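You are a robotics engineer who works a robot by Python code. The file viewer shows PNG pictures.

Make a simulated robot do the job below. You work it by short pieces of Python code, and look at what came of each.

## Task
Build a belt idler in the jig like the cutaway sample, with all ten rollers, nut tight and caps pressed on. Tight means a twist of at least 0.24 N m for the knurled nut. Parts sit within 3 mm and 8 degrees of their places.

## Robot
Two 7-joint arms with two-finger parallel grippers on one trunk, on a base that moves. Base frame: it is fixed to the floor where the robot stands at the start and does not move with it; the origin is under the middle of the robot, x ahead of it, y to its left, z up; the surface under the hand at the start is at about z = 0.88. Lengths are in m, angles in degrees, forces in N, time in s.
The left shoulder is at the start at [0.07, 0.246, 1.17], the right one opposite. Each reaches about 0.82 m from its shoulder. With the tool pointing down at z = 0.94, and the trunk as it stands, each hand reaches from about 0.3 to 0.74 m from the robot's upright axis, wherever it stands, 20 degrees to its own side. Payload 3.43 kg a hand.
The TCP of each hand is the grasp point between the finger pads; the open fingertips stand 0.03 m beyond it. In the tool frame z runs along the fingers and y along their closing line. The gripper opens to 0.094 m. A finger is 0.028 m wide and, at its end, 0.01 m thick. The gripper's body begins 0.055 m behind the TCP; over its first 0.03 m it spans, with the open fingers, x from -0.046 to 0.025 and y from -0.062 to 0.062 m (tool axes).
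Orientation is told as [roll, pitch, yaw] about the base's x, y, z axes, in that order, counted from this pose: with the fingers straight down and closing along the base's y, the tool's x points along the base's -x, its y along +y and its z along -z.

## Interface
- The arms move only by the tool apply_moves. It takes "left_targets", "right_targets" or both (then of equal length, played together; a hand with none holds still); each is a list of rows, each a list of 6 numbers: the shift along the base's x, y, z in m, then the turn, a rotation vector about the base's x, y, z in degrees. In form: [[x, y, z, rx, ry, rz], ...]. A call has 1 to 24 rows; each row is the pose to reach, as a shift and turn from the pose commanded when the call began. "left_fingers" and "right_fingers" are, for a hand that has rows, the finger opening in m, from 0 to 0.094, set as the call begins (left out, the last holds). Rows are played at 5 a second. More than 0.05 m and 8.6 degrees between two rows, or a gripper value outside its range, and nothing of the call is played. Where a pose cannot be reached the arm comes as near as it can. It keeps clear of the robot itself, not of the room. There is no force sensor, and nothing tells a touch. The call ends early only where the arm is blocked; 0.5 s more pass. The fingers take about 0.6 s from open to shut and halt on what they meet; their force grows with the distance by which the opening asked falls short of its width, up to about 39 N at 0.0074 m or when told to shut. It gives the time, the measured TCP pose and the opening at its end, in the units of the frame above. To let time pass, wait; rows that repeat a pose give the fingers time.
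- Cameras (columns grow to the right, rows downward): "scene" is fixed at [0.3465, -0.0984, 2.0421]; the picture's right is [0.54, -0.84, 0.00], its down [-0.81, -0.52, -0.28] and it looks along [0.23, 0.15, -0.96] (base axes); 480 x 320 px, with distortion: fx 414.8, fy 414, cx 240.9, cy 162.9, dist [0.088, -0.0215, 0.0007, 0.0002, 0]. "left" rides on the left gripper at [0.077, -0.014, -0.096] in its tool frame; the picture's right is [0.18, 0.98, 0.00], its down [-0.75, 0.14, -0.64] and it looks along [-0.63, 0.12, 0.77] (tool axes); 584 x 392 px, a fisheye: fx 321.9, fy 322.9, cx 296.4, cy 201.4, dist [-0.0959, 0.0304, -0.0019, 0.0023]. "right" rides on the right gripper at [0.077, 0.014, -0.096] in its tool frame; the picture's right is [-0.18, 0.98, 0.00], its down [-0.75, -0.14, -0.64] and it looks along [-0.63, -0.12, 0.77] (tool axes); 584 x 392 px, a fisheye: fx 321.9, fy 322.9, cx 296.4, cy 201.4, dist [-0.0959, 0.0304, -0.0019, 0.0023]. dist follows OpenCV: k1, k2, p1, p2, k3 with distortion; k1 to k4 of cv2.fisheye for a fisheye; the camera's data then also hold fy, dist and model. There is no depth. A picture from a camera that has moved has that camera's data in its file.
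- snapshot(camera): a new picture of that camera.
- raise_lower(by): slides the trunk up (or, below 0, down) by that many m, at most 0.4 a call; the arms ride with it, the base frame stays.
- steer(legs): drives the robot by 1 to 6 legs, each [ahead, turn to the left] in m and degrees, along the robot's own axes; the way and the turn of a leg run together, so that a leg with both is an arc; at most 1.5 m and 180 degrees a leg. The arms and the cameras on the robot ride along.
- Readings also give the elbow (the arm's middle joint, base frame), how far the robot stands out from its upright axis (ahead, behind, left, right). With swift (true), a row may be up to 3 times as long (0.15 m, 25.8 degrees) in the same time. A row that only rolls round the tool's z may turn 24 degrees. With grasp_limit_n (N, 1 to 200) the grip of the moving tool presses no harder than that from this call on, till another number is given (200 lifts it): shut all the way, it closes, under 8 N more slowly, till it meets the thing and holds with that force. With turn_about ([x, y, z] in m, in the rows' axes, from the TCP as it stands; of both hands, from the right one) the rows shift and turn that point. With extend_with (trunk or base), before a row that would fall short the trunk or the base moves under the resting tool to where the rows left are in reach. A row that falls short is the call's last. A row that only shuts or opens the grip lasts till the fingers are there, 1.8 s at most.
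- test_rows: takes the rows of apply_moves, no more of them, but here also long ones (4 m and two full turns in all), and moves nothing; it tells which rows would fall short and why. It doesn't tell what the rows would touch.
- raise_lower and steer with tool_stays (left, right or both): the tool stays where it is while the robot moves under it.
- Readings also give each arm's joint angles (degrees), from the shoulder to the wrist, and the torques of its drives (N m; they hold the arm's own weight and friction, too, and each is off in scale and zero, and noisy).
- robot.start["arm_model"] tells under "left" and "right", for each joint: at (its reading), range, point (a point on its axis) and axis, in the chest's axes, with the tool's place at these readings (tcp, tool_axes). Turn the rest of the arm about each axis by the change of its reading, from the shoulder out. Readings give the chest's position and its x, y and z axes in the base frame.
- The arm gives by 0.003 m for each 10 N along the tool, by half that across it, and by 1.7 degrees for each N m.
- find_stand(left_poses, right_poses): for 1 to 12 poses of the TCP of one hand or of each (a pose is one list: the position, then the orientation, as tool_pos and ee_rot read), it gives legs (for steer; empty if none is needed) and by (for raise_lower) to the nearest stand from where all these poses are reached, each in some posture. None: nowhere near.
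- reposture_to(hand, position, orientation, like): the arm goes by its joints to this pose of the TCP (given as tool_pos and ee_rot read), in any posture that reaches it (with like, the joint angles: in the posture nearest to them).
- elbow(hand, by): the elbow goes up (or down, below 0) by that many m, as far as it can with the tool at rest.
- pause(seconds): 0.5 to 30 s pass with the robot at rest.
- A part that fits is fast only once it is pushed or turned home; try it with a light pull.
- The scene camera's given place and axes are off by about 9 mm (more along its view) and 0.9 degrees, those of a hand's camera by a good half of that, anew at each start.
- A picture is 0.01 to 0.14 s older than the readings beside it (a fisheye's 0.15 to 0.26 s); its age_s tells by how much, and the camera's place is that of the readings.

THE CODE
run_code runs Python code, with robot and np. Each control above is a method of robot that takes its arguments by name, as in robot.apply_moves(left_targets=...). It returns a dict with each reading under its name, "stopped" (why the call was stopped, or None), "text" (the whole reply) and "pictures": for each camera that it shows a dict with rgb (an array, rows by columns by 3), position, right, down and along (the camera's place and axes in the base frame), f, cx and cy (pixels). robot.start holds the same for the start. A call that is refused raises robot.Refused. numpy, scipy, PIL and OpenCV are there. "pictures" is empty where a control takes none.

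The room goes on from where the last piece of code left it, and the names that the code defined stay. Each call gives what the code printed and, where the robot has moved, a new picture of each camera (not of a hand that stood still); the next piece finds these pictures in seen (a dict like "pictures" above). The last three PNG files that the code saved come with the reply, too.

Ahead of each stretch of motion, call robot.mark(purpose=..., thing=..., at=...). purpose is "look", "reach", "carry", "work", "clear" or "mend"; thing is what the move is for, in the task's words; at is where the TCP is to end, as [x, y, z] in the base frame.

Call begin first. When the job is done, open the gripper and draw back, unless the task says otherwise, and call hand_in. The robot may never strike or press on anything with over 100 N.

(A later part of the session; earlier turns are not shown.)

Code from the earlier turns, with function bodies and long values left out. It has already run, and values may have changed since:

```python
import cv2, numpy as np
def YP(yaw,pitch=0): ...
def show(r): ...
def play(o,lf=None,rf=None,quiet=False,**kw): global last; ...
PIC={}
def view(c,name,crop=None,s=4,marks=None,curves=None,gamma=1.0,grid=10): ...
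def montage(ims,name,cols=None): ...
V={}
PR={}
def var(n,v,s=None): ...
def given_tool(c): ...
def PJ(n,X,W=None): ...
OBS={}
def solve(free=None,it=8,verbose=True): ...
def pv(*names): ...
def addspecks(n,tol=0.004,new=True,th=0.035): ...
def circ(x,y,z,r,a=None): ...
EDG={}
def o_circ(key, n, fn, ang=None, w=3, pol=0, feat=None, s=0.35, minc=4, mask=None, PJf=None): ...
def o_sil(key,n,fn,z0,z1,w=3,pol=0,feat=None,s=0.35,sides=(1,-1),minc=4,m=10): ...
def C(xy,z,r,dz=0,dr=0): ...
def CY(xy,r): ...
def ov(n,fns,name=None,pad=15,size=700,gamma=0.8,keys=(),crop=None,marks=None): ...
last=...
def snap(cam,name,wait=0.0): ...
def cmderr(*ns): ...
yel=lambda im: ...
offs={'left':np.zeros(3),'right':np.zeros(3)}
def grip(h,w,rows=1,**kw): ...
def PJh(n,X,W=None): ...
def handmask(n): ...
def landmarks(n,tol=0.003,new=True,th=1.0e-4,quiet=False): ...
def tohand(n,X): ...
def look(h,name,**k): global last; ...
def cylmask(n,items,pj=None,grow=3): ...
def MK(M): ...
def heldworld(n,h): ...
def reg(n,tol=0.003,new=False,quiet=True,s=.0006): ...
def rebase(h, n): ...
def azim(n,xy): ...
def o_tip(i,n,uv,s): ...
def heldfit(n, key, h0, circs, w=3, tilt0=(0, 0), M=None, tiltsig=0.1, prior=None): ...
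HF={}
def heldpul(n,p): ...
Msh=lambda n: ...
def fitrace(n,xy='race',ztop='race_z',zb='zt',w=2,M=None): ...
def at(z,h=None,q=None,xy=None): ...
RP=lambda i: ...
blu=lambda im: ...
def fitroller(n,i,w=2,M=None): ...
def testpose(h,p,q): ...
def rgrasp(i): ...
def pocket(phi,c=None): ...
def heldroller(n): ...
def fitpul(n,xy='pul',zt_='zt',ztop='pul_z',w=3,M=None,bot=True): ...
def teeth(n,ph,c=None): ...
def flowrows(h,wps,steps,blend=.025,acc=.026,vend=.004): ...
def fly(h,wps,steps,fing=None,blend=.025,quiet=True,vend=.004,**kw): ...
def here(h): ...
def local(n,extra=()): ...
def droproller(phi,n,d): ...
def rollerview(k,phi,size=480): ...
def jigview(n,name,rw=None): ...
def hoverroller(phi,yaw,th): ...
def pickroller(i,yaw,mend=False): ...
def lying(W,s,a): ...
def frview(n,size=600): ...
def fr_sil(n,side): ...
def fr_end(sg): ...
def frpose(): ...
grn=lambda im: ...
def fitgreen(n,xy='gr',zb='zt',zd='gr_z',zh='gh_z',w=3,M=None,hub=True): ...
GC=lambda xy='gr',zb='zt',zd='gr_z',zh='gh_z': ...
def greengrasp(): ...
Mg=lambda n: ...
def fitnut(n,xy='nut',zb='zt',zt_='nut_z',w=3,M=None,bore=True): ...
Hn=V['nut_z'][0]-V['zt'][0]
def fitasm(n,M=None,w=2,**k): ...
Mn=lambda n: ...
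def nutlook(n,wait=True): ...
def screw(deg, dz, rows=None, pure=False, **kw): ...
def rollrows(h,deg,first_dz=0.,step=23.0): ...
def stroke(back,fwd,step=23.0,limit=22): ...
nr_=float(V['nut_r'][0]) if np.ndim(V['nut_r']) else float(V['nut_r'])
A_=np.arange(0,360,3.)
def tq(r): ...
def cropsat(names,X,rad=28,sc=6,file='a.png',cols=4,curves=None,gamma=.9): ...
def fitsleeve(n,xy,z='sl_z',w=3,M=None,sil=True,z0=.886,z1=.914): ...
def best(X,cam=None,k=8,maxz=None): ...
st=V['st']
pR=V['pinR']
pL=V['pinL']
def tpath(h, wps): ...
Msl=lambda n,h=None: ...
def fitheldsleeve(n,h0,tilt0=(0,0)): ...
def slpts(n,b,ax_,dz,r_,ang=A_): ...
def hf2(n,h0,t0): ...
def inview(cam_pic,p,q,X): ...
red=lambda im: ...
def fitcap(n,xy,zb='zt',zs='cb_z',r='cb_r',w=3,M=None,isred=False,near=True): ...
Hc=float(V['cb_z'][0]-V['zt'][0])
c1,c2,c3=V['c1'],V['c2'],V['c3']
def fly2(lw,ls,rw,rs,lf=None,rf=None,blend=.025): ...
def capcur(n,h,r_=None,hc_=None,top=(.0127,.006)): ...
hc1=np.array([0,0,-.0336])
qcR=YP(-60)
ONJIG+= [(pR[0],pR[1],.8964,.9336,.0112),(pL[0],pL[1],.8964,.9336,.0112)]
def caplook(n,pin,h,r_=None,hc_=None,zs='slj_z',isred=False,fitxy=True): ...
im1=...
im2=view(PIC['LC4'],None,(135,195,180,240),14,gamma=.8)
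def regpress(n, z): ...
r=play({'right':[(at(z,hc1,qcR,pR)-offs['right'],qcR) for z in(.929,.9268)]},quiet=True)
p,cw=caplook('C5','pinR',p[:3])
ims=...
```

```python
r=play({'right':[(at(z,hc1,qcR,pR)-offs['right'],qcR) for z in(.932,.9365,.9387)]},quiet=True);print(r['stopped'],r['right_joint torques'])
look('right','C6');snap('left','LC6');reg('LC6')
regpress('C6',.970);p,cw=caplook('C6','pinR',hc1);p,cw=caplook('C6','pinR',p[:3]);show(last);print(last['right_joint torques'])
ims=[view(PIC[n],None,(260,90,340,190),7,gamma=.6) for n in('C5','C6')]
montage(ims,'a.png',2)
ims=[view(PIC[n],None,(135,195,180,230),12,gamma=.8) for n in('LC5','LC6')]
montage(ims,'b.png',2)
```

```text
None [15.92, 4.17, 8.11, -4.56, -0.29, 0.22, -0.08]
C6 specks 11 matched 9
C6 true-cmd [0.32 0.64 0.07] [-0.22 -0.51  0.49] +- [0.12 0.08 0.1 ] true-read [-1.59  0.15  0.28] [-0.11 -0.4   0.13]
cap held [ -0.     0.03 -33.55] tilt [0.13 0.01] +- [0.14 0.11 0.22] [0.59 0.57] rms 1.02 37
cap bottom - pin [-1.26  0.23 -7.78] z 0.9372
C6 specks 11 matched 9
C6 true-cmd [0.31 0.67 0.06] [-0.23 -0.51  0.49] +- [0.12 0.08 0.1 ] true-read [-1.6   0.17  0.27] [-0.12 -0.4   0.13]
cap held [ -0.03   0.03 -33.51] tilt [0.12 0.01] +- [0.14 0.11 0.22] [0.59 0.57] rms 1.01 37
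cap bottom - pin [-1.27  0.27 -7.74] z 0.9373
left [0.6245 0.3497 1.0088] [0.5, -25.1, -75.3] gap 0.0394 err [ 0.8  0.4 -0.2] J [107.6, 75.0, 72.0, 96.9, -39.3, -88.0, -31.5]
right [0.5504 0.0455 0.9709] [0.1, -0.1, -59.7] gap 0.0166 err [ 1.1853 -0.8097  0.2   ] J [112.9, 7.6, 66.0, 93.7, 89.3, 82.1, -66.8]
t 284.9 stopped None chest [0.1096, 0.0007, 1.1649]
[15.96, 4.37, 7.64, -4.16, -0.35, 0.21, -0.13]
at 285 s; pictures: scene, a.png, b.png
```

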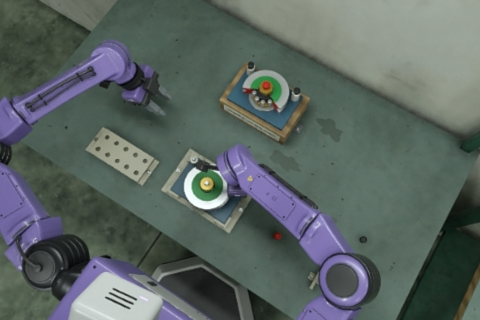

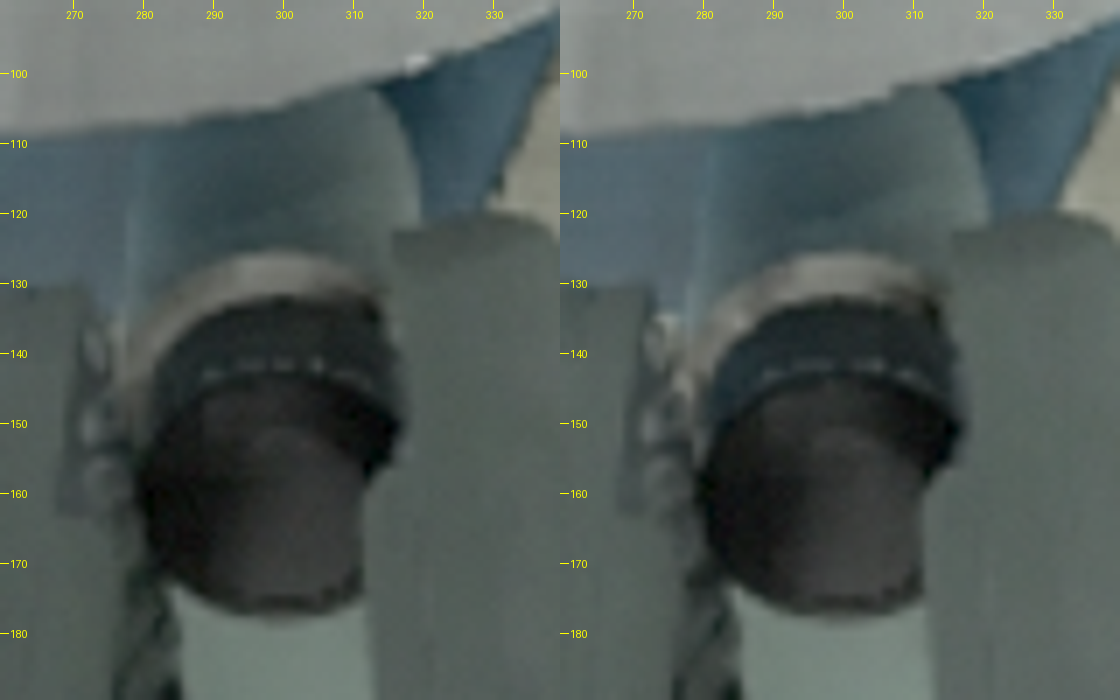

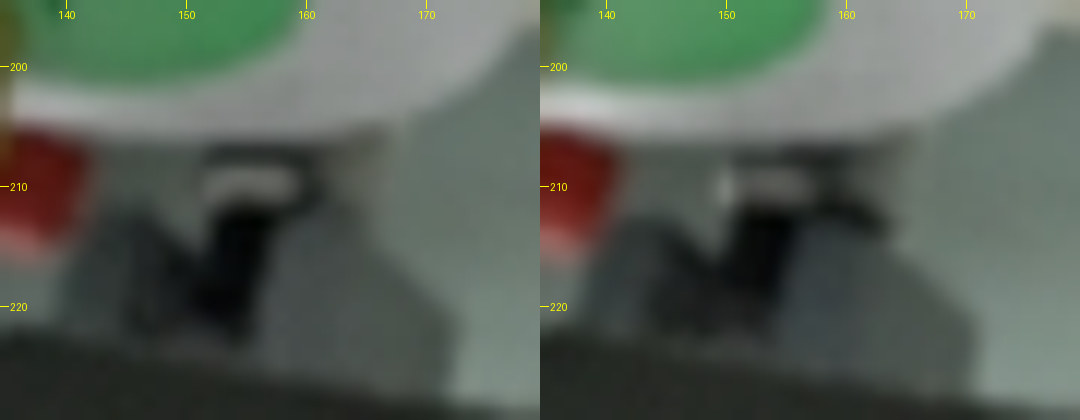

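```python
robot.mark(purpose='clear',thing='black cap',at=[float(pR[0]),float(pR[1]),1.0])
r=grip('right',0.038,quiet=True)
snap('right','C7');reg('C7');snap('left','LC7');reg('LC7')
def fitseated(n,pin,key,w=3,sleeve=True):
    a0=azim(n,V[pin]);mk=MK(handmask(n))
    o_circ(key+'n',n,C(pin,key,'cb_r',dz=.0002),a0+180+np.arange(-70,71,10),w=w,pol=1,mask=mk,s=.5)
    o_circ(key+'m',n,C(pin,key,'cb_r',dz=Hc),a0+180+np.arange(-60,61,10),w=min(w,2),pol=-1,mask=mk,s=.6,minc=2)
    o_circ(key+'f',n,C(pin,key,'cb_r',dz=Hc),a0+np.r_[np.arange(-85,-39,9),np.arange(40,86,9)],w=w,pol=1,mask=mk,s=.5)
var('capR_z',.9362)
Mc=cylmask('C7',[(pR[0],pR[1],.935,.949,.009)])
for w in(3,2,2):
    fitasm('C7',Mc,w);addspecks('C7',.004,False);local('C7')
    fitasm('LC7',cylmask('LC7',[(pR[0],pR[1],.935,.99,.04),(st[0],st[1],.94,.972,.02)]),w);local('LC7')
cmderr('C7');cmderr('LC7')
for w in(3,2): fitseated('C7','pinR','capR_z',w);solve(['capR_z'],verbose=False)
pv('capR_z')
cur=[C('pinR','slj_z',.011,dz=-.001),C('pinR','capR_z','cb_r'),C('pinR','capR_z','cb_r',dz=Hc)]
im1=view(PIC['C7'],None,(260,90,340,190),8,gamma=.6,curves=[PJ('C7',circ(*f(V),A_[::3])) for f in cur])
im2=view(PIC['LC7'],None,(140,198,172,228),20,gamma=.8,curves=[PJ('LC7',circ(*f(V),A_[::4])) for f in cur])
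montage([im1,im2],'a.png')
```

```text
C7 specks 10 matched 8
C7 specks 10 matched 8
C7 specks 10 matched 8
C7 true-cmd [ 1.92 -0.35  1.14] [-0.04 -0.21  0.34] +- [0.13 0.08 0.1 ] true-read [-0.27  0.84 -0.65] [-0.02 -0.06  0.04]
LC7 true-cmd [ 1.26 -0.    0.94] [ 0.11 -0.22 -0.08] +- [0.16 0.14 0.12] true-read [1.53 0.22 0.55] [-0.03  0.06  0.04]
capR_z [936.87] +- [0.13]
at 286 s; pictures: scene, right, a.png
```

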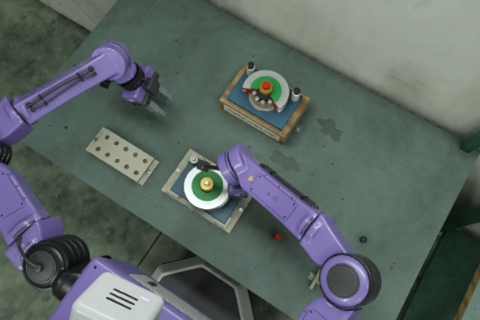

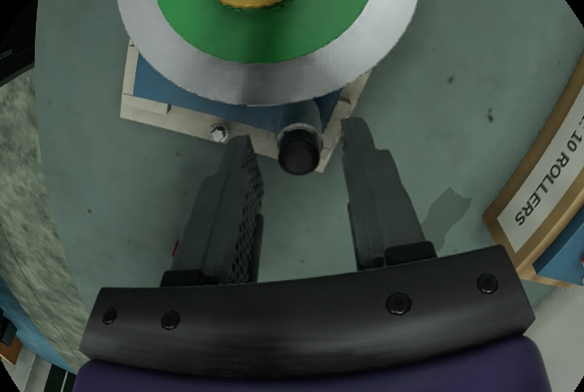

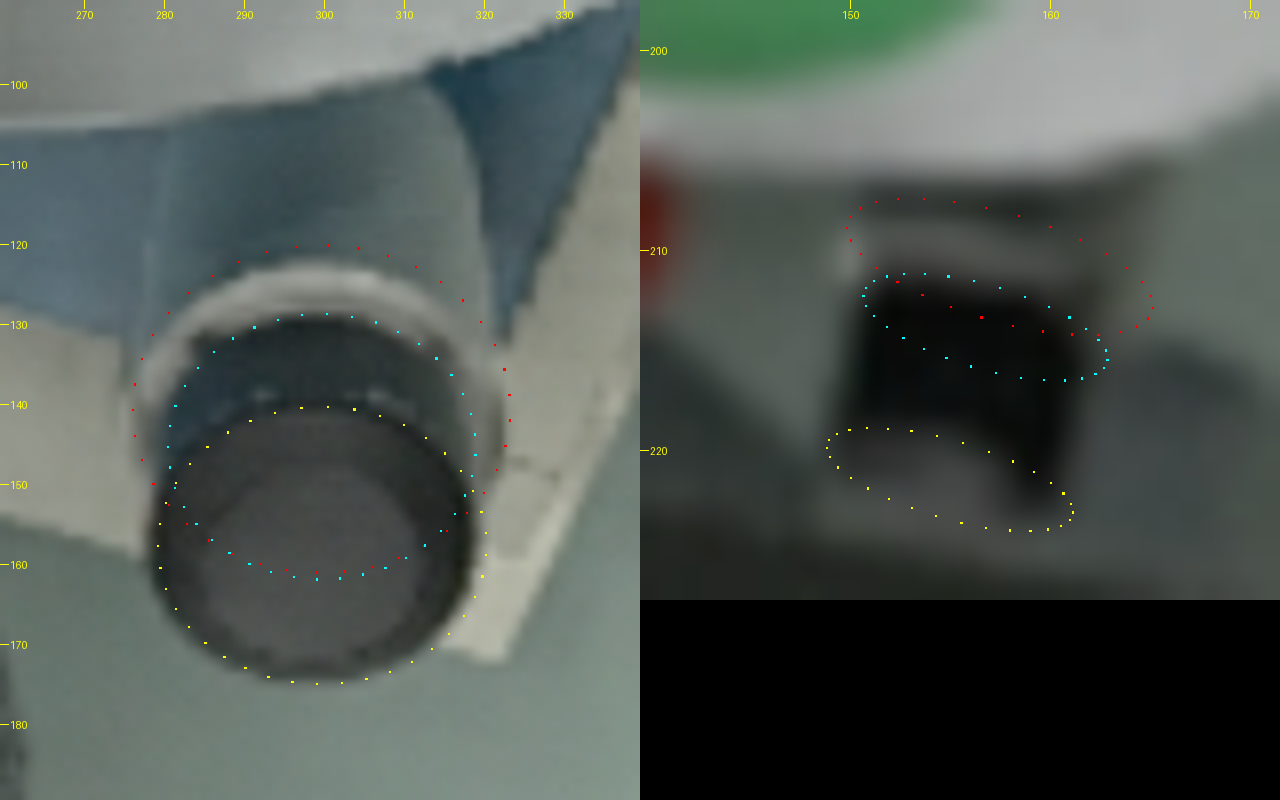

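```python
var('slj_z',.935);offs['right']=np.array([.0019,.0006,.0016]);qc2=YP(-35)
robot.mark(purpose='reach',thing='black cap',at=[float(c2[0]),float(c2[1]),.9135])
fly('right',[(np.r_[pR,1.005],YP(-59)),(np.r_[c2,.985],YP(-37)),(np.r_[c2,.9135],qc2)],[.025,.05,.02],blend=.025)
look('right','C8');snap('left','LC8');reg('LC8')
for w in(5,3,2): fitcap('C8','c2',w=w);local('C8')
addspecks('C8',.004,False);local('C8');cmderr('C8');show(last)
hc2=tohand('C8',np.r_[c2,V['zt']])[0];print('cap in hand',hc2*1000)
ov('C8',[C('c2','zt','cb_r'),C('c2','cb_z','cb_r'),C('c2','cb_t','cb_tr')],'a.png',pad=50,keys=('c2',),gamma=.6)
view(PIC['LC8'],'b.png',(100,140,190,230),11,gamma=.8)
```

```text
C8 specks 14 matched 5
C8 true-cmd [1.36 0.78 0.82] [-0.08  0.08  0.28] +- [0.08 0.07 0.11] true-read [-1.74  0.46  0.71] [-0.02  0.03 -0.02]
left [0.6254 0.348  1.0091] [0.4, -24.9, -75.3] gap 0.0394 err [ 1.7 -1.3  0.1] J [107.6, 75.0, 72.0, 96.9, -39.3, -88.0, -31.5]
right [ 0.6175 -0.3158  0.9121] [0.0, 0.0, -34.8] gap 0.0376 err [ 1.5473 -0.0378  0.2   ] J [118.5, 55.0, 43.4, 100.0, 81.1, 77.7, -131.7]
t 289.6 stopped None chest [0.11, 0.0007, 1.1655]
cap in hand [  0.5621   0.2246 -31.9092]
at 290 s; pictures: scene, right, a.png, b.png
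```

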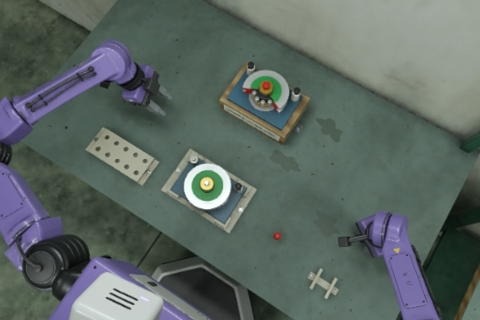

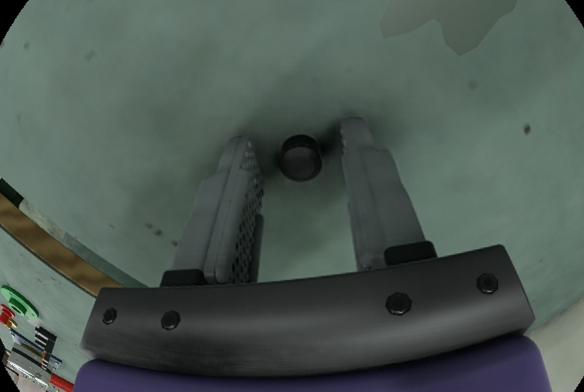

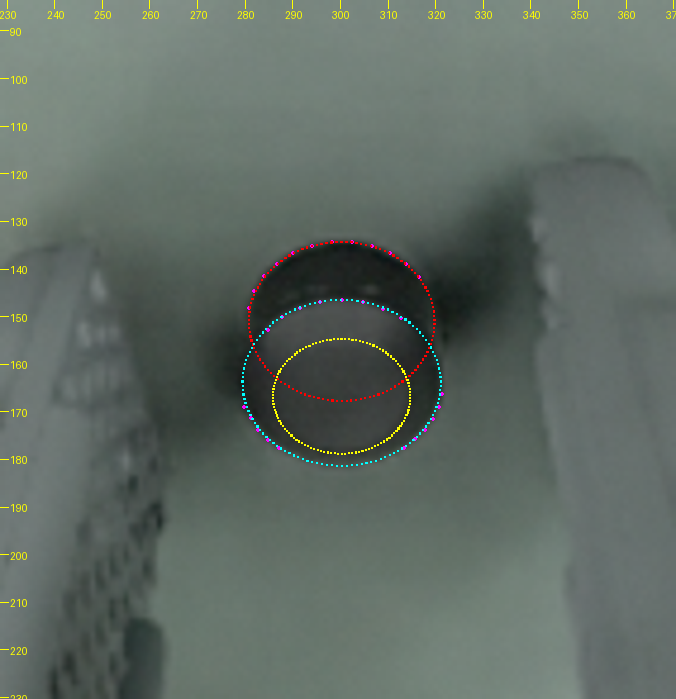

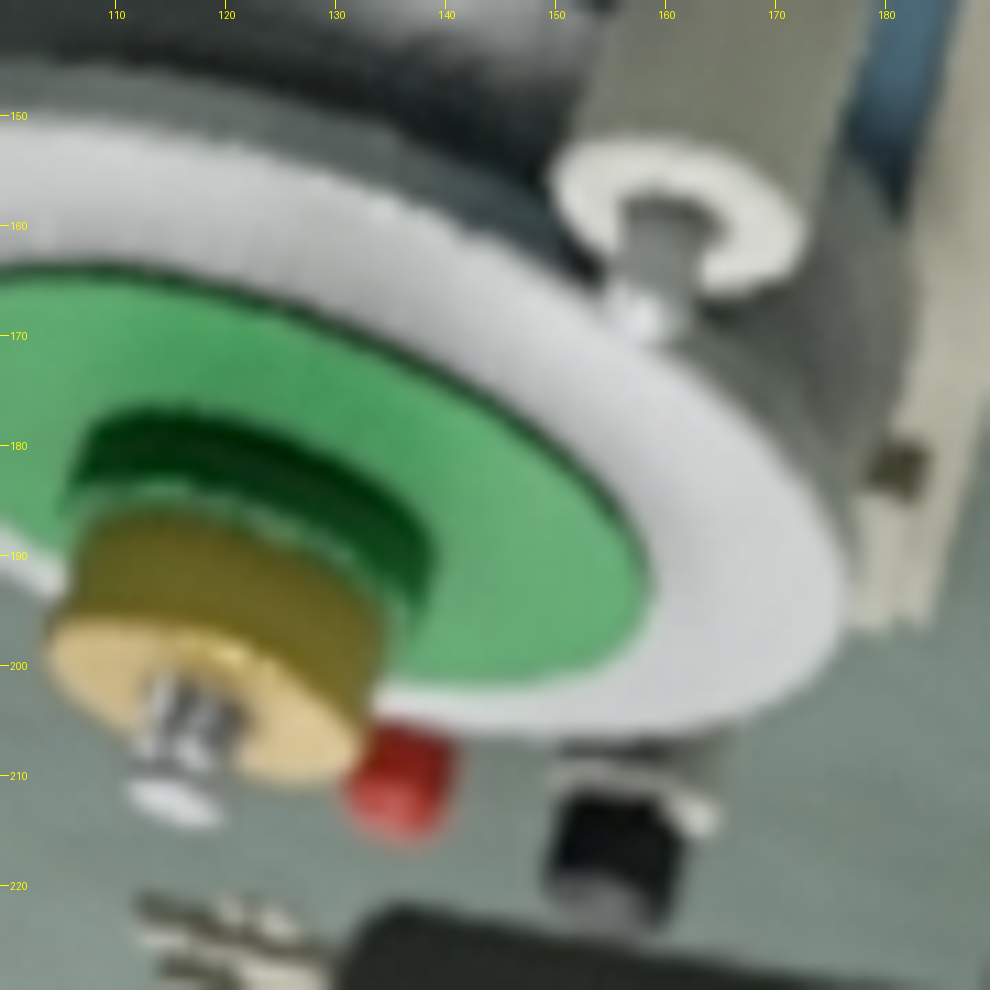

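```python
r=grip('right',0.0,quiet=True);print(r['right_finger_gap'])
assert .0155<r['right_finger_gap']<.018
hc2=np.array([.0003,0,-.0319]);qcL=YP(30);offs['right']=np.array([.0017,.0005,.0014])
robot.mark(purpose='carry',thing='black cap',at=[float(v) for v in at(.9485,hc2,qcL,pL)])
fly('right',[(np.r_[c2,1.0],YP(-33)),(at(.985,hc2,qcL,pL),YP(29)),(at(.9487,hc2,qcL,pL),qcL)],[.03,.05,.016],blend=.022)
look('right','C9');snap('left','LC9');reg('LC9');show(last)
ONJIG+=[(pR[0],pR[1],.935,.950,.009)]
p,cw=caplook('C9','pinL',hc2)
view(PIC['C9'],'a.png',(260,90,340,190),9,gamma=.6,curves=[c_[::3] for c_ in HF['C9'][0]]+[PJ('C9',circ(*pL,.934,.011,A_[::3])),PJ('C9',circ(*pL,.935,.0039,A_[::3]))],marks=np.vstack([HF['C9'][1],EDG[('sljpinL','C9')]]))
view(PIC['LC9'],'b.png',(130,140,190,200),14,gamma=.8)
```

```text
0.0167
left [0.6254 0.3483 1.009 ] [0.4, -25.0, -75.3] gap 0.0394 err [ 1.7 -1.  -0. ] J [107.6, 75.0, 72.0, 96.9, -39.3, -88.0, -31.5]
right [0.5502 0.193  0.9807] [-0.2, 0.1, 30.1] gap 0.0167 err [ 1.27   -0.5714  1.5   ] J [107.8, -21.5, 68.7, 58.4, 92.1, 91.4, -164.0]
t 294.6 stopped None chest [0.11, 0.001, 1.1655]
C9 specks 9 matched 6
C9 true-cmd [ 1.42 -0.53  1.91] [-0.13 -0.02  0.05] +- [0.08 0.07 0.08] true-read [-0.05 -0.7   0.71] [ 0.06  0.13 -0.02]
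cap held [  0.56  -0.06 -31.63] tilt [ 0.01 -0.  ] +- [0.16 0.11 0.25] [0.57 0.57] rms 1.49 38
cap bottom - pin [-0.02 -1.02  4.49] z 0.9495
at 295 s; pictures: scene, right, a.png, b.png
```

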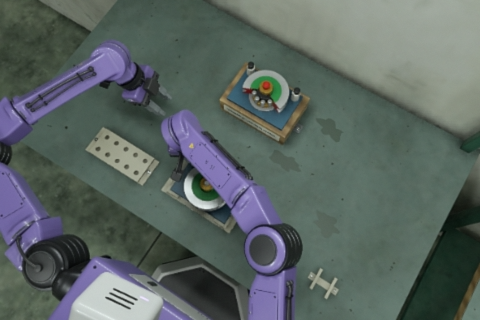

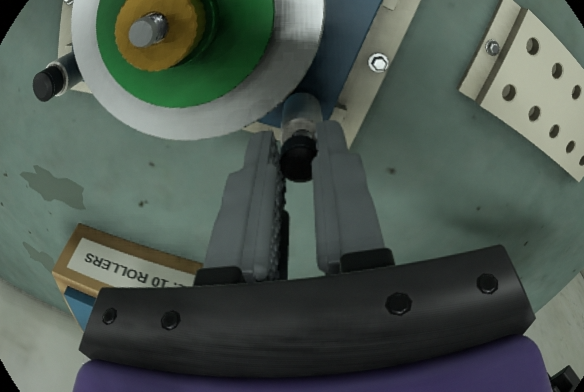

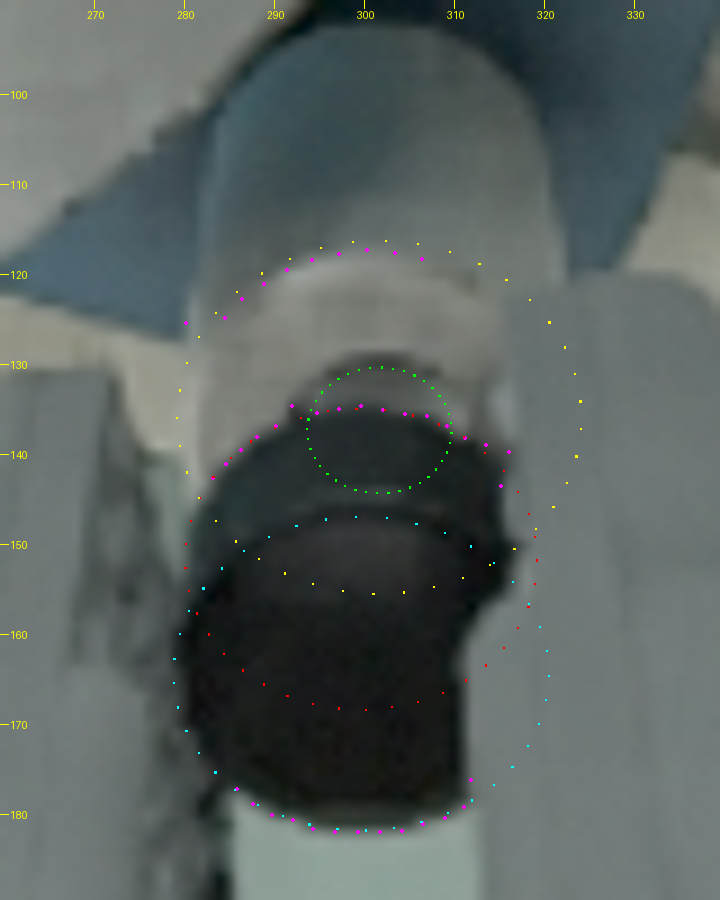

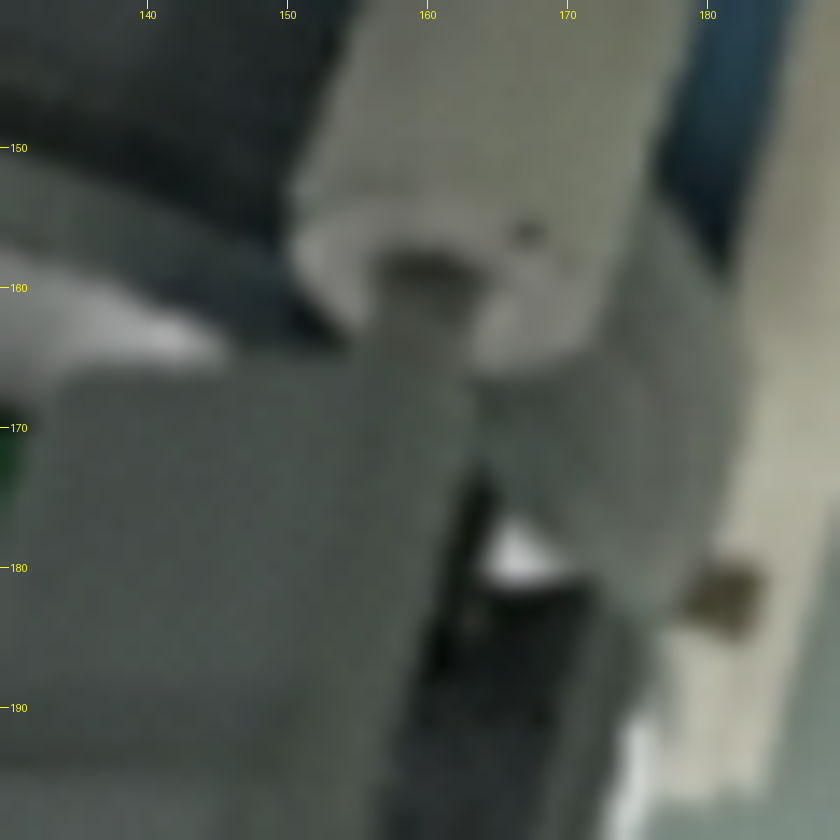

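```python
hc2=np.array([.0005,0,-.0317]);offs['right']=np.array([.0014,-.0004,.0018])
robot.mark(purpose='work',thing='black cap',at=[float(v) for v in at(.9368,hc2,qcL,pL)])
print(last['right_joint torques'])
r=play({'right':[(at(z,hc2,qcL,pL)-offs['right'],qcL) for z in(.9475,.945,.942,.939,.9355,.932,.9285)]},quiet=True);print(r['stopped'],r['right_joint torques'])
look('right','C10');snap('left','LC10');reg('LC10')
regpress('C10',.9685);p,cw=caplook('C10','pinL',hc2);p,cw=caplook('C10','pinL',p[:3]);show(last)
im1=view(PIC['C10'],None,(250,90,350,190),7,gamma=.6,curves=[c_[::3] for c_ in HF['C10'][0]]+[PJ('C10',circ(*pL,.934,.011,A_[::3]))])
im2=view(PIC['LC10'],None,(130,135,190,195),11,gamma=.8)
montage([im1,im2],'a.png')
```

```text
[14.32, 4.52, 6.4, -3.48, 0.15, 0.13, -0.1]
None [6.59, 1.06, 1.85, -1.02, 0.21, 0.08, -0.05]
C10 specks 6 matched 5
C10 true-cmd [ 1.11 -0.11  9.82] [ 0.04 -0.18 -0.05] +- [0.09 0.07 0.09] true-read [-1.08 -1.07  1.3 ] [-0.01  0.13  0.05]
cap held [  0.47  -0.06 -31.47] tilt [-0.03 -0.03] +- [0.16 0.12 0.24] [0.57 0.57] rms 1.43 36
cap bottom - pin [-0.19  0.25 -8.25] z 0.9368
C10 specks 6 matched 5
C10 true-cmd [ 1.07 -0.13  9.83] [ 0.05 -0.18 -0.05] +- [0.09 0.07 0.09] true-read [-1.11 -1.09  1.32] [-0.    0.12  0.06]
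cap held [  0.36  -0.02 -31.29] tilt [-0.02 -0.04] +- [0.15 0.12 0.23] [0.57 0.57] rms 1.42 36
cap bottom - pin [-0.34  0.21 -8.06] z 0.9369
left [0.6239 0.3486 1.0079] [0.5, -24.8, -75.3] gap 0.0394 err [ 0.2 -0.7 -1.1] J [107.5, 75.0, 72.0, 96.9, -39.3, -87.9, -31.5]
right [0.5496 0.1933 0.9676] [-0.1, -0.3, 29.8] gap 0.0167 err [ 0.5432 -1.0714  9.2   ] J [106.0, -22.1, 68.0, 57.6, 91.5, 90.1, -163.3]
t 296.8 stopped None chest [0.1083, 0.0007, 1.1665]
at 297 s; pictures: scene, right, a.png
```

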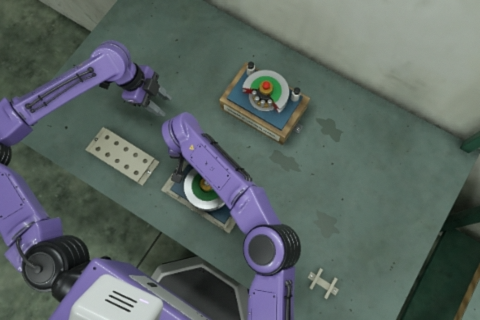

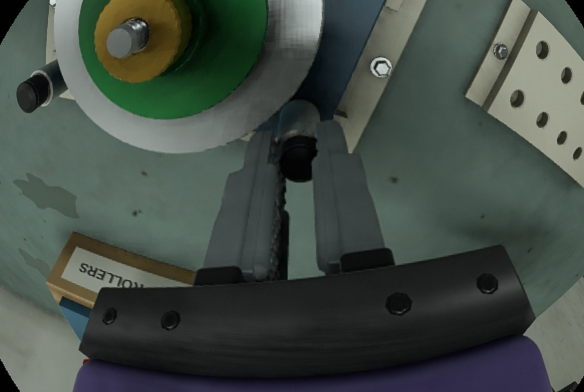

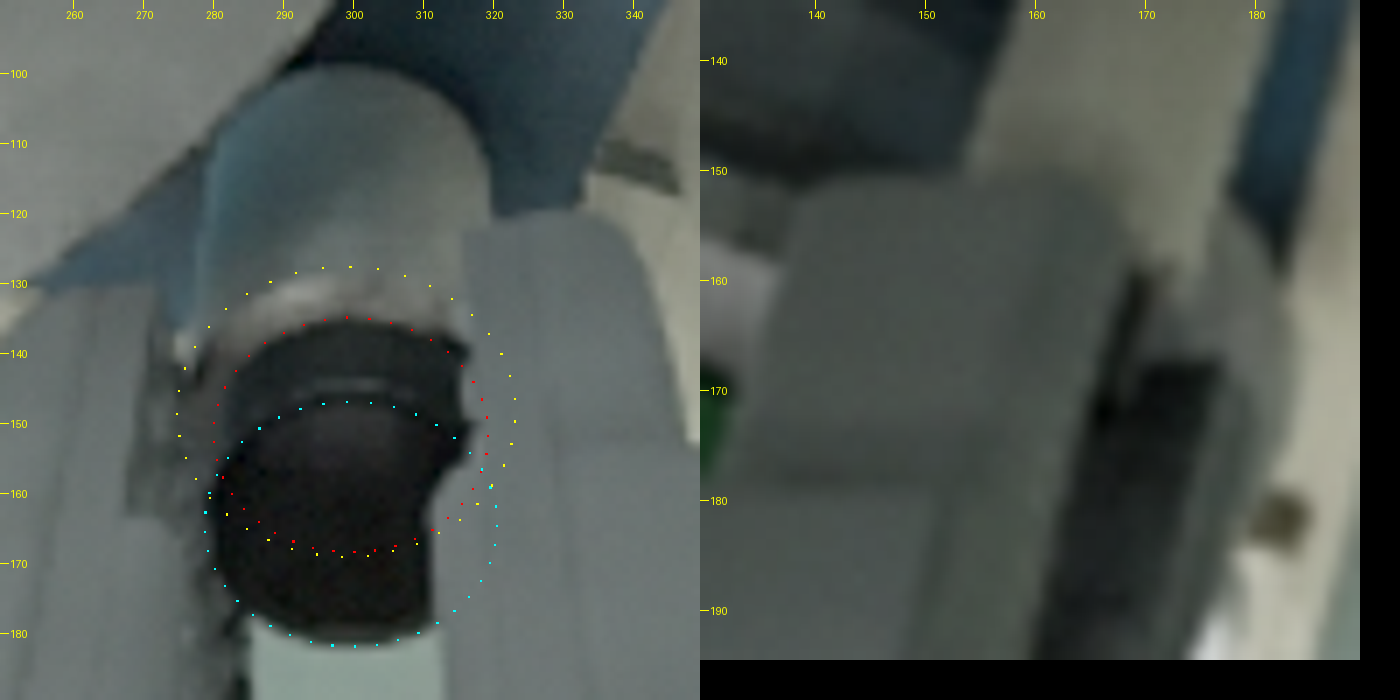

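```python
r=play({'right':[(at(z,hc2,qcL,pL)-offs['right'],qcL) for z in(.933,.937,.9390)]},quiet=True);print(r['stopped'],r['right_joint torques'])
look('right','C11')
regpress('C11',.9687);p,cw=caplook('C11','pinL',hc2);p,cw=caplook('C11','pinL',p[:3]);print(last['right_joint torques'])
ims=[view(PIC[n],None,(260,90,340,190),7,gamma=.6) for n in('C10','C11')]
montage(ims,'a.png',2)
tpath('right',[(np.r_[pL,1.02],YP(28)),(np.r_[c3,1.0],YP(0)),(np.r_[c3,.9138],YP(0)),(np.r_[c3,1.03],YP(0)),(np.r_[st,1.03],YP(0)),(np.r_[st,.987],YP(0))])
```

```text
None [15.05, 4.61, 7.62, -4.1, 0.15, -0.07, -0.07]
C11 specks 7 matched 5
C11 true-cmd [ 1.16 -0.33 -0.03] [-0.19  0.07  0.04] +- [0.09 0.07 0.09] true-read [-0.08 -1.74  0.77] [0.07 0.   0.08]
cap held [  0.49  -0.13 -31.49] tilt [-0.02 -0.02] +- [0.16 0.13 0.24] [0.57 0.57] rms 1.12 35
cap bottom - pin [-0.22 -0.15 -7.62] z 0.9374
C11 specks 7 matched 5
C11 true-cmd [ 1.16 -0.33 -0.03] [-0.19  0.07  0.04] +- [0.09 0.07 0.09] true-read [-0.08 -1.74  0.77] [0.07 0.   0.08]
cap held [  0.39  -0.1  -31.32] tilt [-0.02 -0.03] +- [0.16 0.13 0.23] [0.57 0.57] rms 1.11 35
cap bottom - pin [-0.33 -0.17 -7.45] z 0.9375
[15.46, 4.35, 7.55, -4.95, -0.02, -0.24, -0.11]
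every row is in reach
at 298 s; pictures: scene, a.png
```

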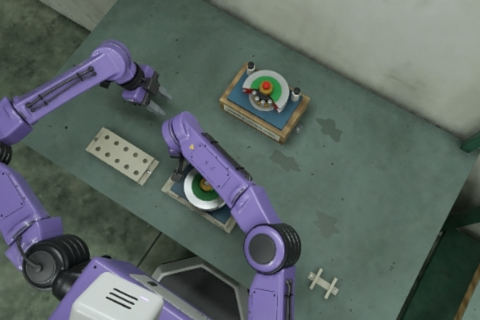

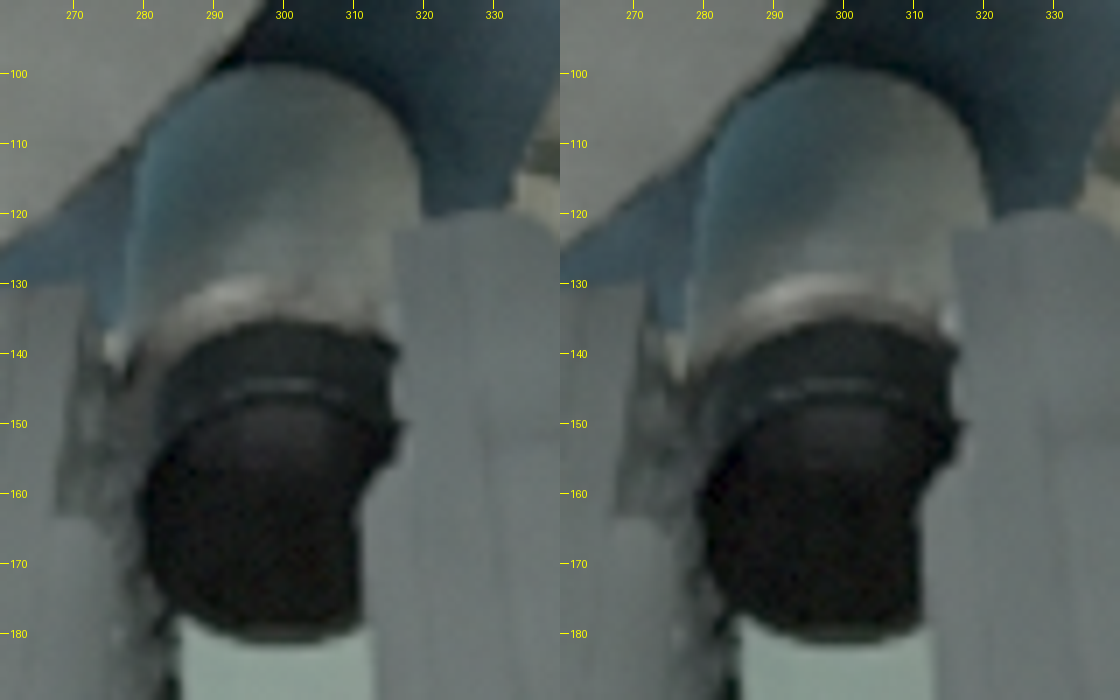

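```python
robot.mark(purpose='clear',thing='black cap',at=[float(pL[0]),float(pL[1]),1.025])
r=grip('right',0.04,quiet=True)
snap('right','C12');reg('C12')
offs['right']=np.array([.002,.0006,.0012]);qc3=YP(0)
robot.mark(purpose='reach',thing='red cap',at=[float(c3[0]),float(c3[1]),.9138])
fly('right',[(np.r_[pL,1.03],YP(28)),(np.r_[c3,1.015],YP(1)),(np.r_[c3,.9138],qc3)],[.025,.05,.022],blend=.025)
look('right','C13');snap('left','LC13');reg('LC13')
for w in(5,3,2):
    fitcap('C13','c3',zs='cr_z',r='cr_r',w=w,isred=True);local('C13')
addspecks('C13',.004,False);local('C13',['cr_r']);cmderr('C13');show(last)
hc3=tohand('C13',np.r_[c3,V['zt']])[0];print('cap in hand',hc3*1000);pv('cr_r')
ov('C13',[C('c3','zt','cr_r'),C('c3','cr_z','cr_r'),C('c3','cr_t','cr_tr')],'a.png',pad=50,keys=('c3',),gamma=.6)
view(PIC['LC13'],'b.png',(100,140,190,230),11,gamma=.8)
```

```text
C13 specks 11 matched 7
C13 true-cmd [1.96 0.7  0.79] [ 0.03 -0.06  0.35] +- [0.07 0.05 0.1 ] true-read [0.64 0.38 0.85] [ 0.01 -0.03 -0.05]
left [0.6246 0.3491 1.0081] [0.4, -24.9, -75.3] gap 0.0394 err [ 0.9 -0.2 -0.9] J [107.5, 75.0, 72.0, 96.9, -39.3, -87.9, -31.5]
right [ 0.4992 -0.1135  0.913 ] [0.0, 0.0, 0.3] gap 0.0399 err [ 1.3611 -0.7675  0.4   ] J [115.5, 36.4, 53.4, 123.2, 76.6, 73.0, -122.2]
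t 302.7 stopped None chest [0.1108, -0.0001, 1.1657]
cap in hand [ -0.0006  -0.1156 -32.5803]
cr_r [9.7] +- [0.03]
at 303 s; pictures: scene, right, a.png, b.png
```

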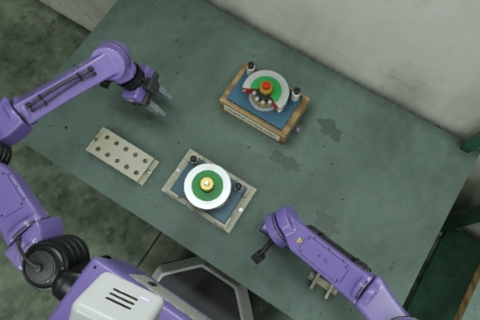

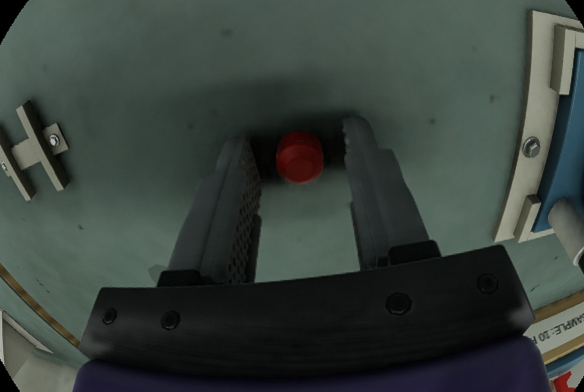

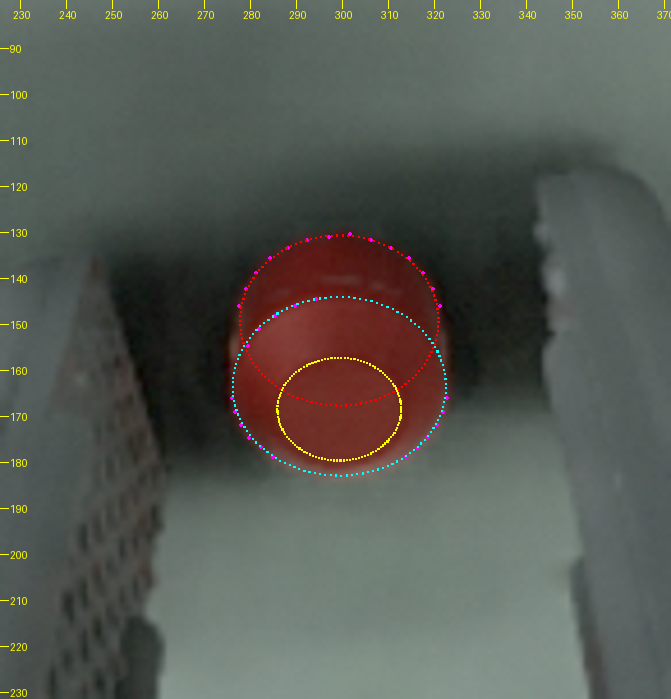

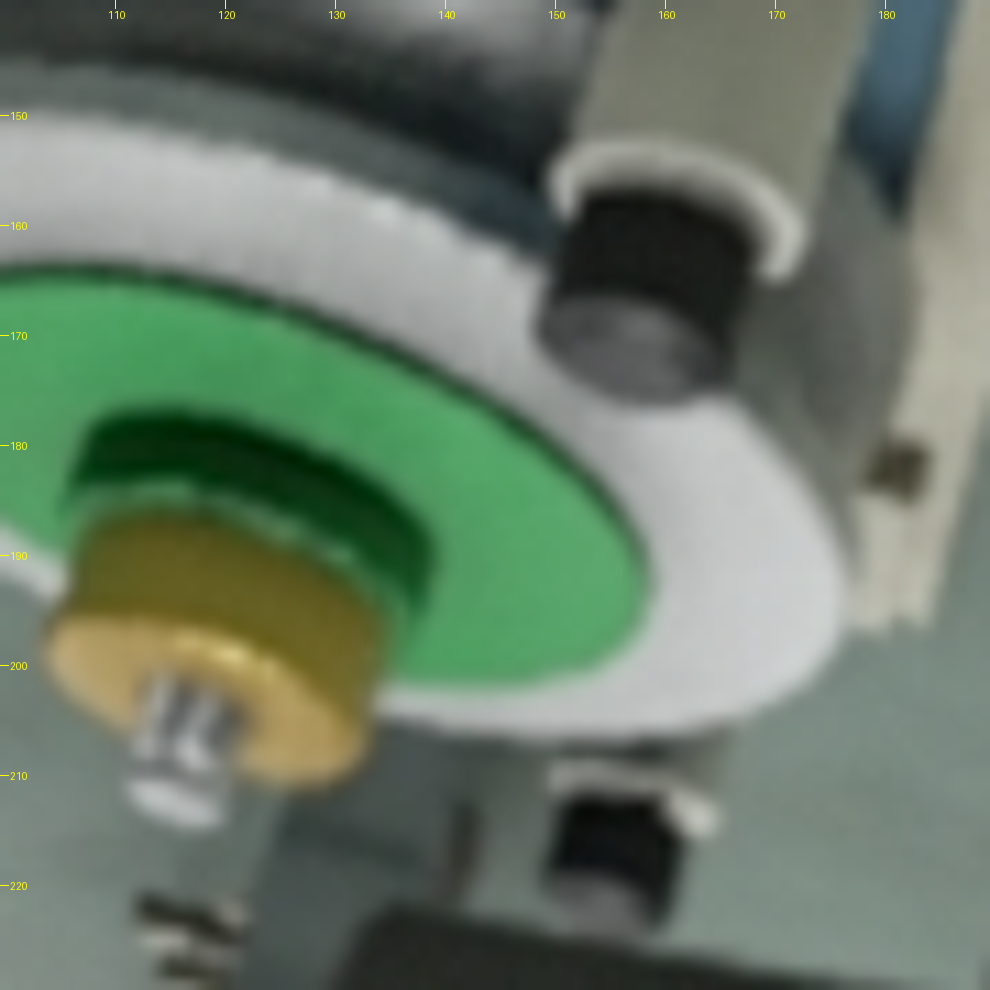

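```python
ONJIG+=[(pL[0],pL[1],.935,.950,.009)]
for n in('LC8','LC13','C12'):
    for w in(3,2): fitasm(n,cylmask(n,[(st[0],st[1],.94,.972,.02)]),w);local(n)
var('nj',st.copy());var('nj_t',.9618);var('nj_b',.949);var('stt',st.copy());var('stt_z',.9725);var('stt_r',.005)
for w in(3,2,2):
    for n in('C9','C10','C11','C12','LC8','LC13','N13'):
        Ms_=cylmask(n,[(st[0],st[1],.962,.973,.006)],grow=2);mk=MK(Ms_|handmask(n));a0=azim(n,V['nj'])
        o_circ('nj_f',n,C('nj','nj_t','nut_r',dz=-.0005),a0+np.arange(-85,86,6),w=w,pol=-1,feat=yel,mask=mk,s=.5)
        o_circ('nj_n',n,C('nj','nj_b','nut_r',dz=.0005),a0+180+np.arange(-65,66,6),w=w,pol=-1,feat=yel,mask=mk,s=.6)
        o_circ('stt',n,C('stt','stt_z','stt_r'),a0+np.arange(-70,71,14),w=w,pol=0,mask=MK(handmask(n)),s=.5)
    solve(['nj','nj_t','nj_b','stt','stt_z','stt_r'])
pv('nj','nj_t','nj_b','stt','stt_z','stt_r','st')
cur=[C('nj','nj_t','nut_r',dz=-.0005),C('nj','nj_b','nut_r',dz=.0005),C('stt','stt_z','stt_r')]
cropsat(['C9','C11','LC13','N13'],np.r_[st,.962],rad=45,sc=6,cols=2,file='a.png',gamma=.7,curves=cur)
# sample nut and red cap
var('sn',[.8080,.121]);var('sn_t',.9618+.0652);var('sr_s',.9755+.0652)
Hr_=float(V['cr_z'][0]-V['zt'][0])
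for w in(5,3,2):
    for n in('L1','S3'):
        a0=azim(n,V['sn'])
        o_circ('sn_m',n,C('sn','sn_t','nut_r',dz=-.001),a0+180+np.arange(-50,51,8),w=w,pol=-1,s=.6)
        o_circ('sn_n',n,C('sn','sn_t','nut_r',dz=-Hn+.0005),a0+180+np.arange(-65,66,8),w=w,pol=-1,feat=yel,s=.6)
        o_sil('sn_s',n,CY('sn','nut_r'),1.017,1.025,w=w,pol=-1,feat=yel,s=.5,m=5,sides=(1,-1))
        o_sil('sr_l',n,CY('sn','cr_r'),1.032,1.039,w=w,pol=-1,feat=red,s=.5,m=5)
        o_circ('sr_m',n,C('sn','sr_s','cr_r'),a0+180+np.arange(-60,61,12),w=w,pol=-1,s=.6)
    solve(['sn','sn_t','sr_s'])
pv('sn','sn_t','sr_s');print('Hr',Hr_,'gap red-nut in sample',V['sr_s'][0]-Hr_-V['sn_t'][0])
cropsat(['L1','S3'],np.array([.8085,.121,1.028]),rad=36,sc=9,cols=2,file='b.png',gamma=.7,curves=[C('sn','sn_t','nut_r',dz=-.001),C('sn','sn_t','nut_r',dz=-Hn+.0005),C('sn','sr_s','cr_r'),C('sn','sr_s','cr_r',dz=-Hr_)])
```

```text
cost 66.8 N 8 bad []
cost 61.5 N 8 bad []
cost 61.8 N 8 bad []
nj [508.84 120.49] +- [0.04 0.03]
nj_t [961.54] +- [0.05]
nj_b [949.01] +- [0.09]
stt [508.85 120.51] +- [0.05 0.05]
stt_z [971.69] +- [0.2]
stt_r [5.08] +- [0.1]
st [508.82 120.44] +- [0.25 0.24]
cost 65.0 N 4 bad [(('sn_n', 'L1'), 2.5), (('sn_n', 'S3'), 3.5), (('sr_m', 'S3'), 6.1)]
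cost 38.4 N 4 bad [(('sn_n', 'S3'), 2.0)]
cost 39.3 N 4 bad []
sn [809.05 120.57] +- [0.54 0.11]
sn_t [1026.23] +- [0.26]
sr_s [1039.49] +- [0.23]
Hr 0.011928947638128351 gap red-nut in sample 0.0013282590228103075
at 303 s; pictures: a.png, b.png
```

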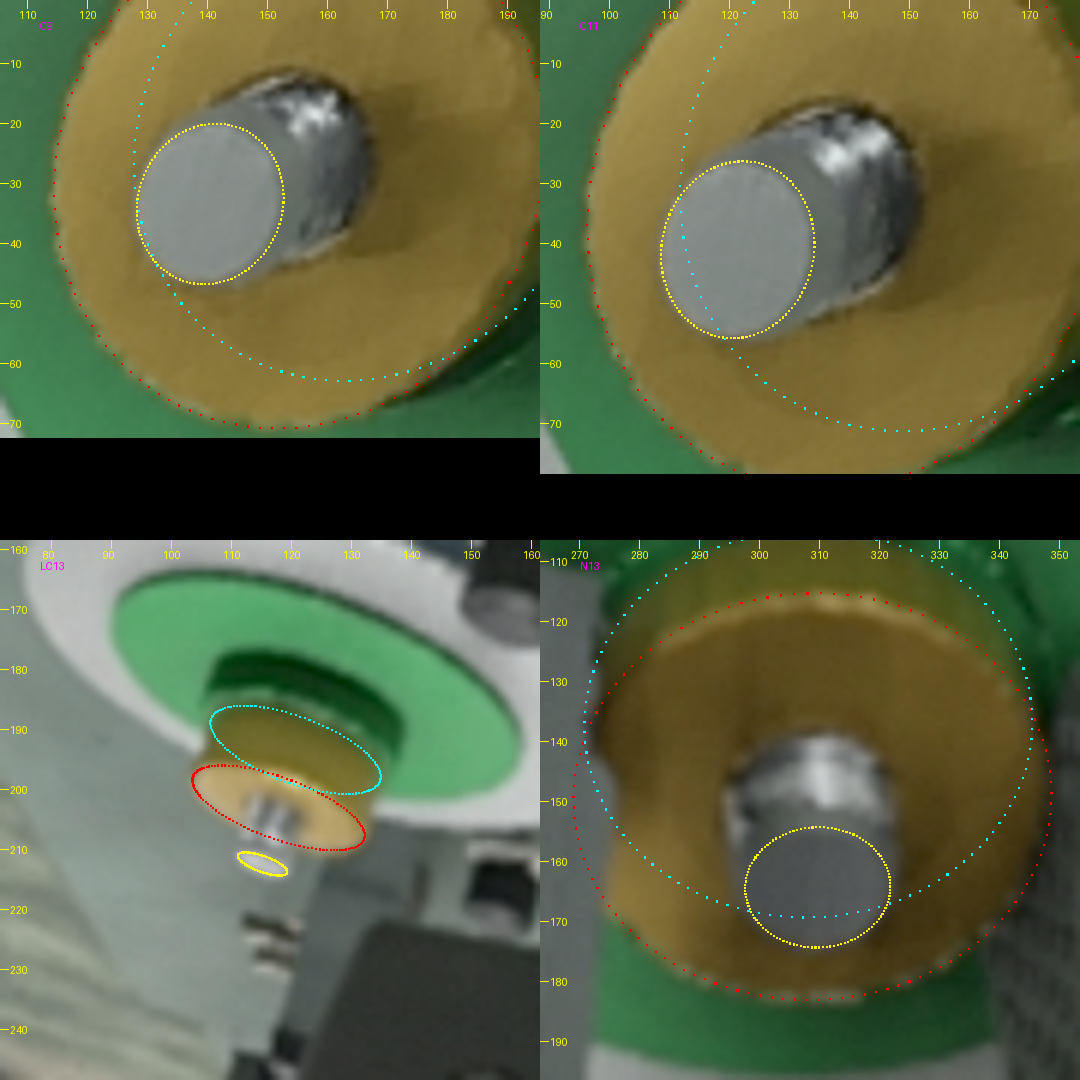

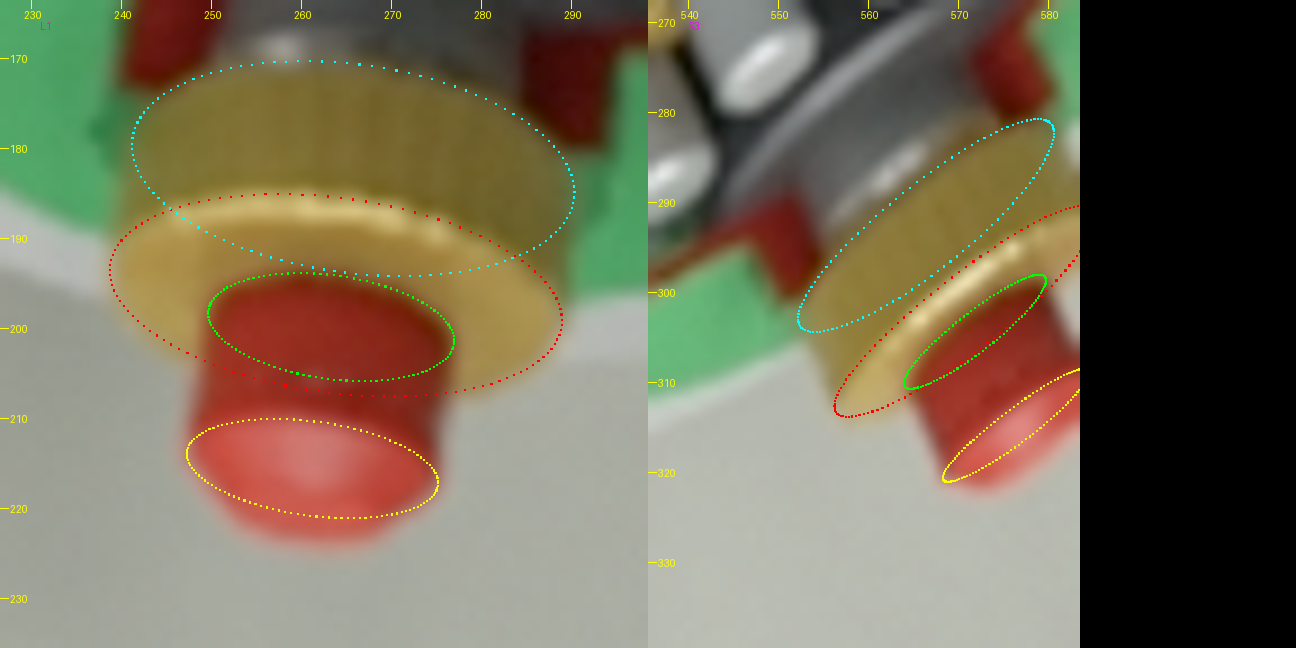

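```python
r=grip('right',0.0,quiet=True);print(r['right_finger_gap'])
assert .017<r['right_finger_gap']<.021
hc3=np.array([0.0,0,-.0326]);qS=YP(0);offs['right']=np.array([.0016,0.,.0016]);sx=V['stt'].copy()
robot.mark(purpose='carry',thing='red cap',at=[float(v) for v in at(.9755,hc3,qS,sx)])
fly('right',[(np.r_[c3,1.025],qS),(at(.998,hc3,qS,sx),qS),(at(.9757,hc3,qS,sx),qS)],[.035,.05,.014],blend=.022)
look('right','C14');snap('left','LC14');reg('LC14');show(last)
RR=float(V['cr_r'][0])
def redlook(n,h):
    M=cylmask(n,[(h[0],h[1],h[2],h[2]+Hr_+.003,RR)],PJh,grow=2);a0=azim(n,sx);mk=MK(M|handmask(n))
    for w in(4,2,2):
        fitasm(n,M,w)
        for k in list(OBS):
            if k[1]==n and k[0].startswith('pin'): OBS.pop(k)
        o_circ('nj_n',n,C('nj','nj_b','nut_r',dz=.0005),a0+180+np.arange(-65,66,6),w=w,pol=-1,feat=yel,mask=mk,s=.6)
        if w==4: addspecks(n,.004,False)
        local(n)
    cmderr(n)
    p=heldfit(n,'red',h,[(.0002,RR,180+np.arange(-56,57,7),1,.4,lambda im:im[...,1]),(Hr_,RR,np.arange(-50,51,7),-1,.4,red)],w=2,tiltsig=.01,M=np.zeros((392,584),bool),prior=lambda p:np.array([(p[2]-h[2])/.0006]*6))
    cw=heldworld(n,p[:3]);print('cap bottom - stud top',((cw-np.r_[sx,.9717])*1000).round(2),'z',cw[2].round(4))
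    return p,cw
p,cw=redlook('C14',hc3)
view(PIC['C14'],'a.png',(240,80,360,200),8,gamma=.6,curves=[c_[::3] for c_ in HF['C14'][0]]+[PJ('C14',circ(*sx,.961,nr_,A_[::2])),PJ('C14',circ(*sx,.9495,nr_,A_[::2])),PJ('C14',circ(*sx,.9615,.006,A_[::3]))],marks=HF['C14'][1])
view(PIC['LC14'],'b.png',(90,180,150,240),14,gamma=.8)
```

```text
0.0188
left [0.6246 0.3493 1.008 ] [0.4, -24.9, -75.3] gap 0.0394 err [ 0.9  0.  -1. ] J [107.5, 75.0, 72.0, 96.9, -39.3, -87.9, -31.5]
right [0.5102 0.1198 1.0069] [0.0, 0.0, 0.3] gap 0.0188 err [ 2.9498 -0.715   0.2   ] J [116.5, -4.0, 70.9, 87.6, 93.7, 86.0, -122.9]
t 306.6 stopped None chest [0.1098, 0.0004, 1.1659]
C14 specks 24 matched 13
C14 true-cmd [ 2.8  -0.69  1.3 ] [ 0.03 -0.1   0.4 ] +- [0.08 0.06 0.07] true-read [-0.21 -0.54 -0.57] [ 0.06 -0.06  0.01]
red held [ -0.25  -0.01 -32.48] tilt [ 0.33 -0.09] +- [0.15 0.13 0.23] [0.7  0.58] rms 1.64 39
cap bottom - stud top [ 1.01 -0.68  3.82] z 0.9755
at 307 s; pictures: scene, right, a.png, b.png
```

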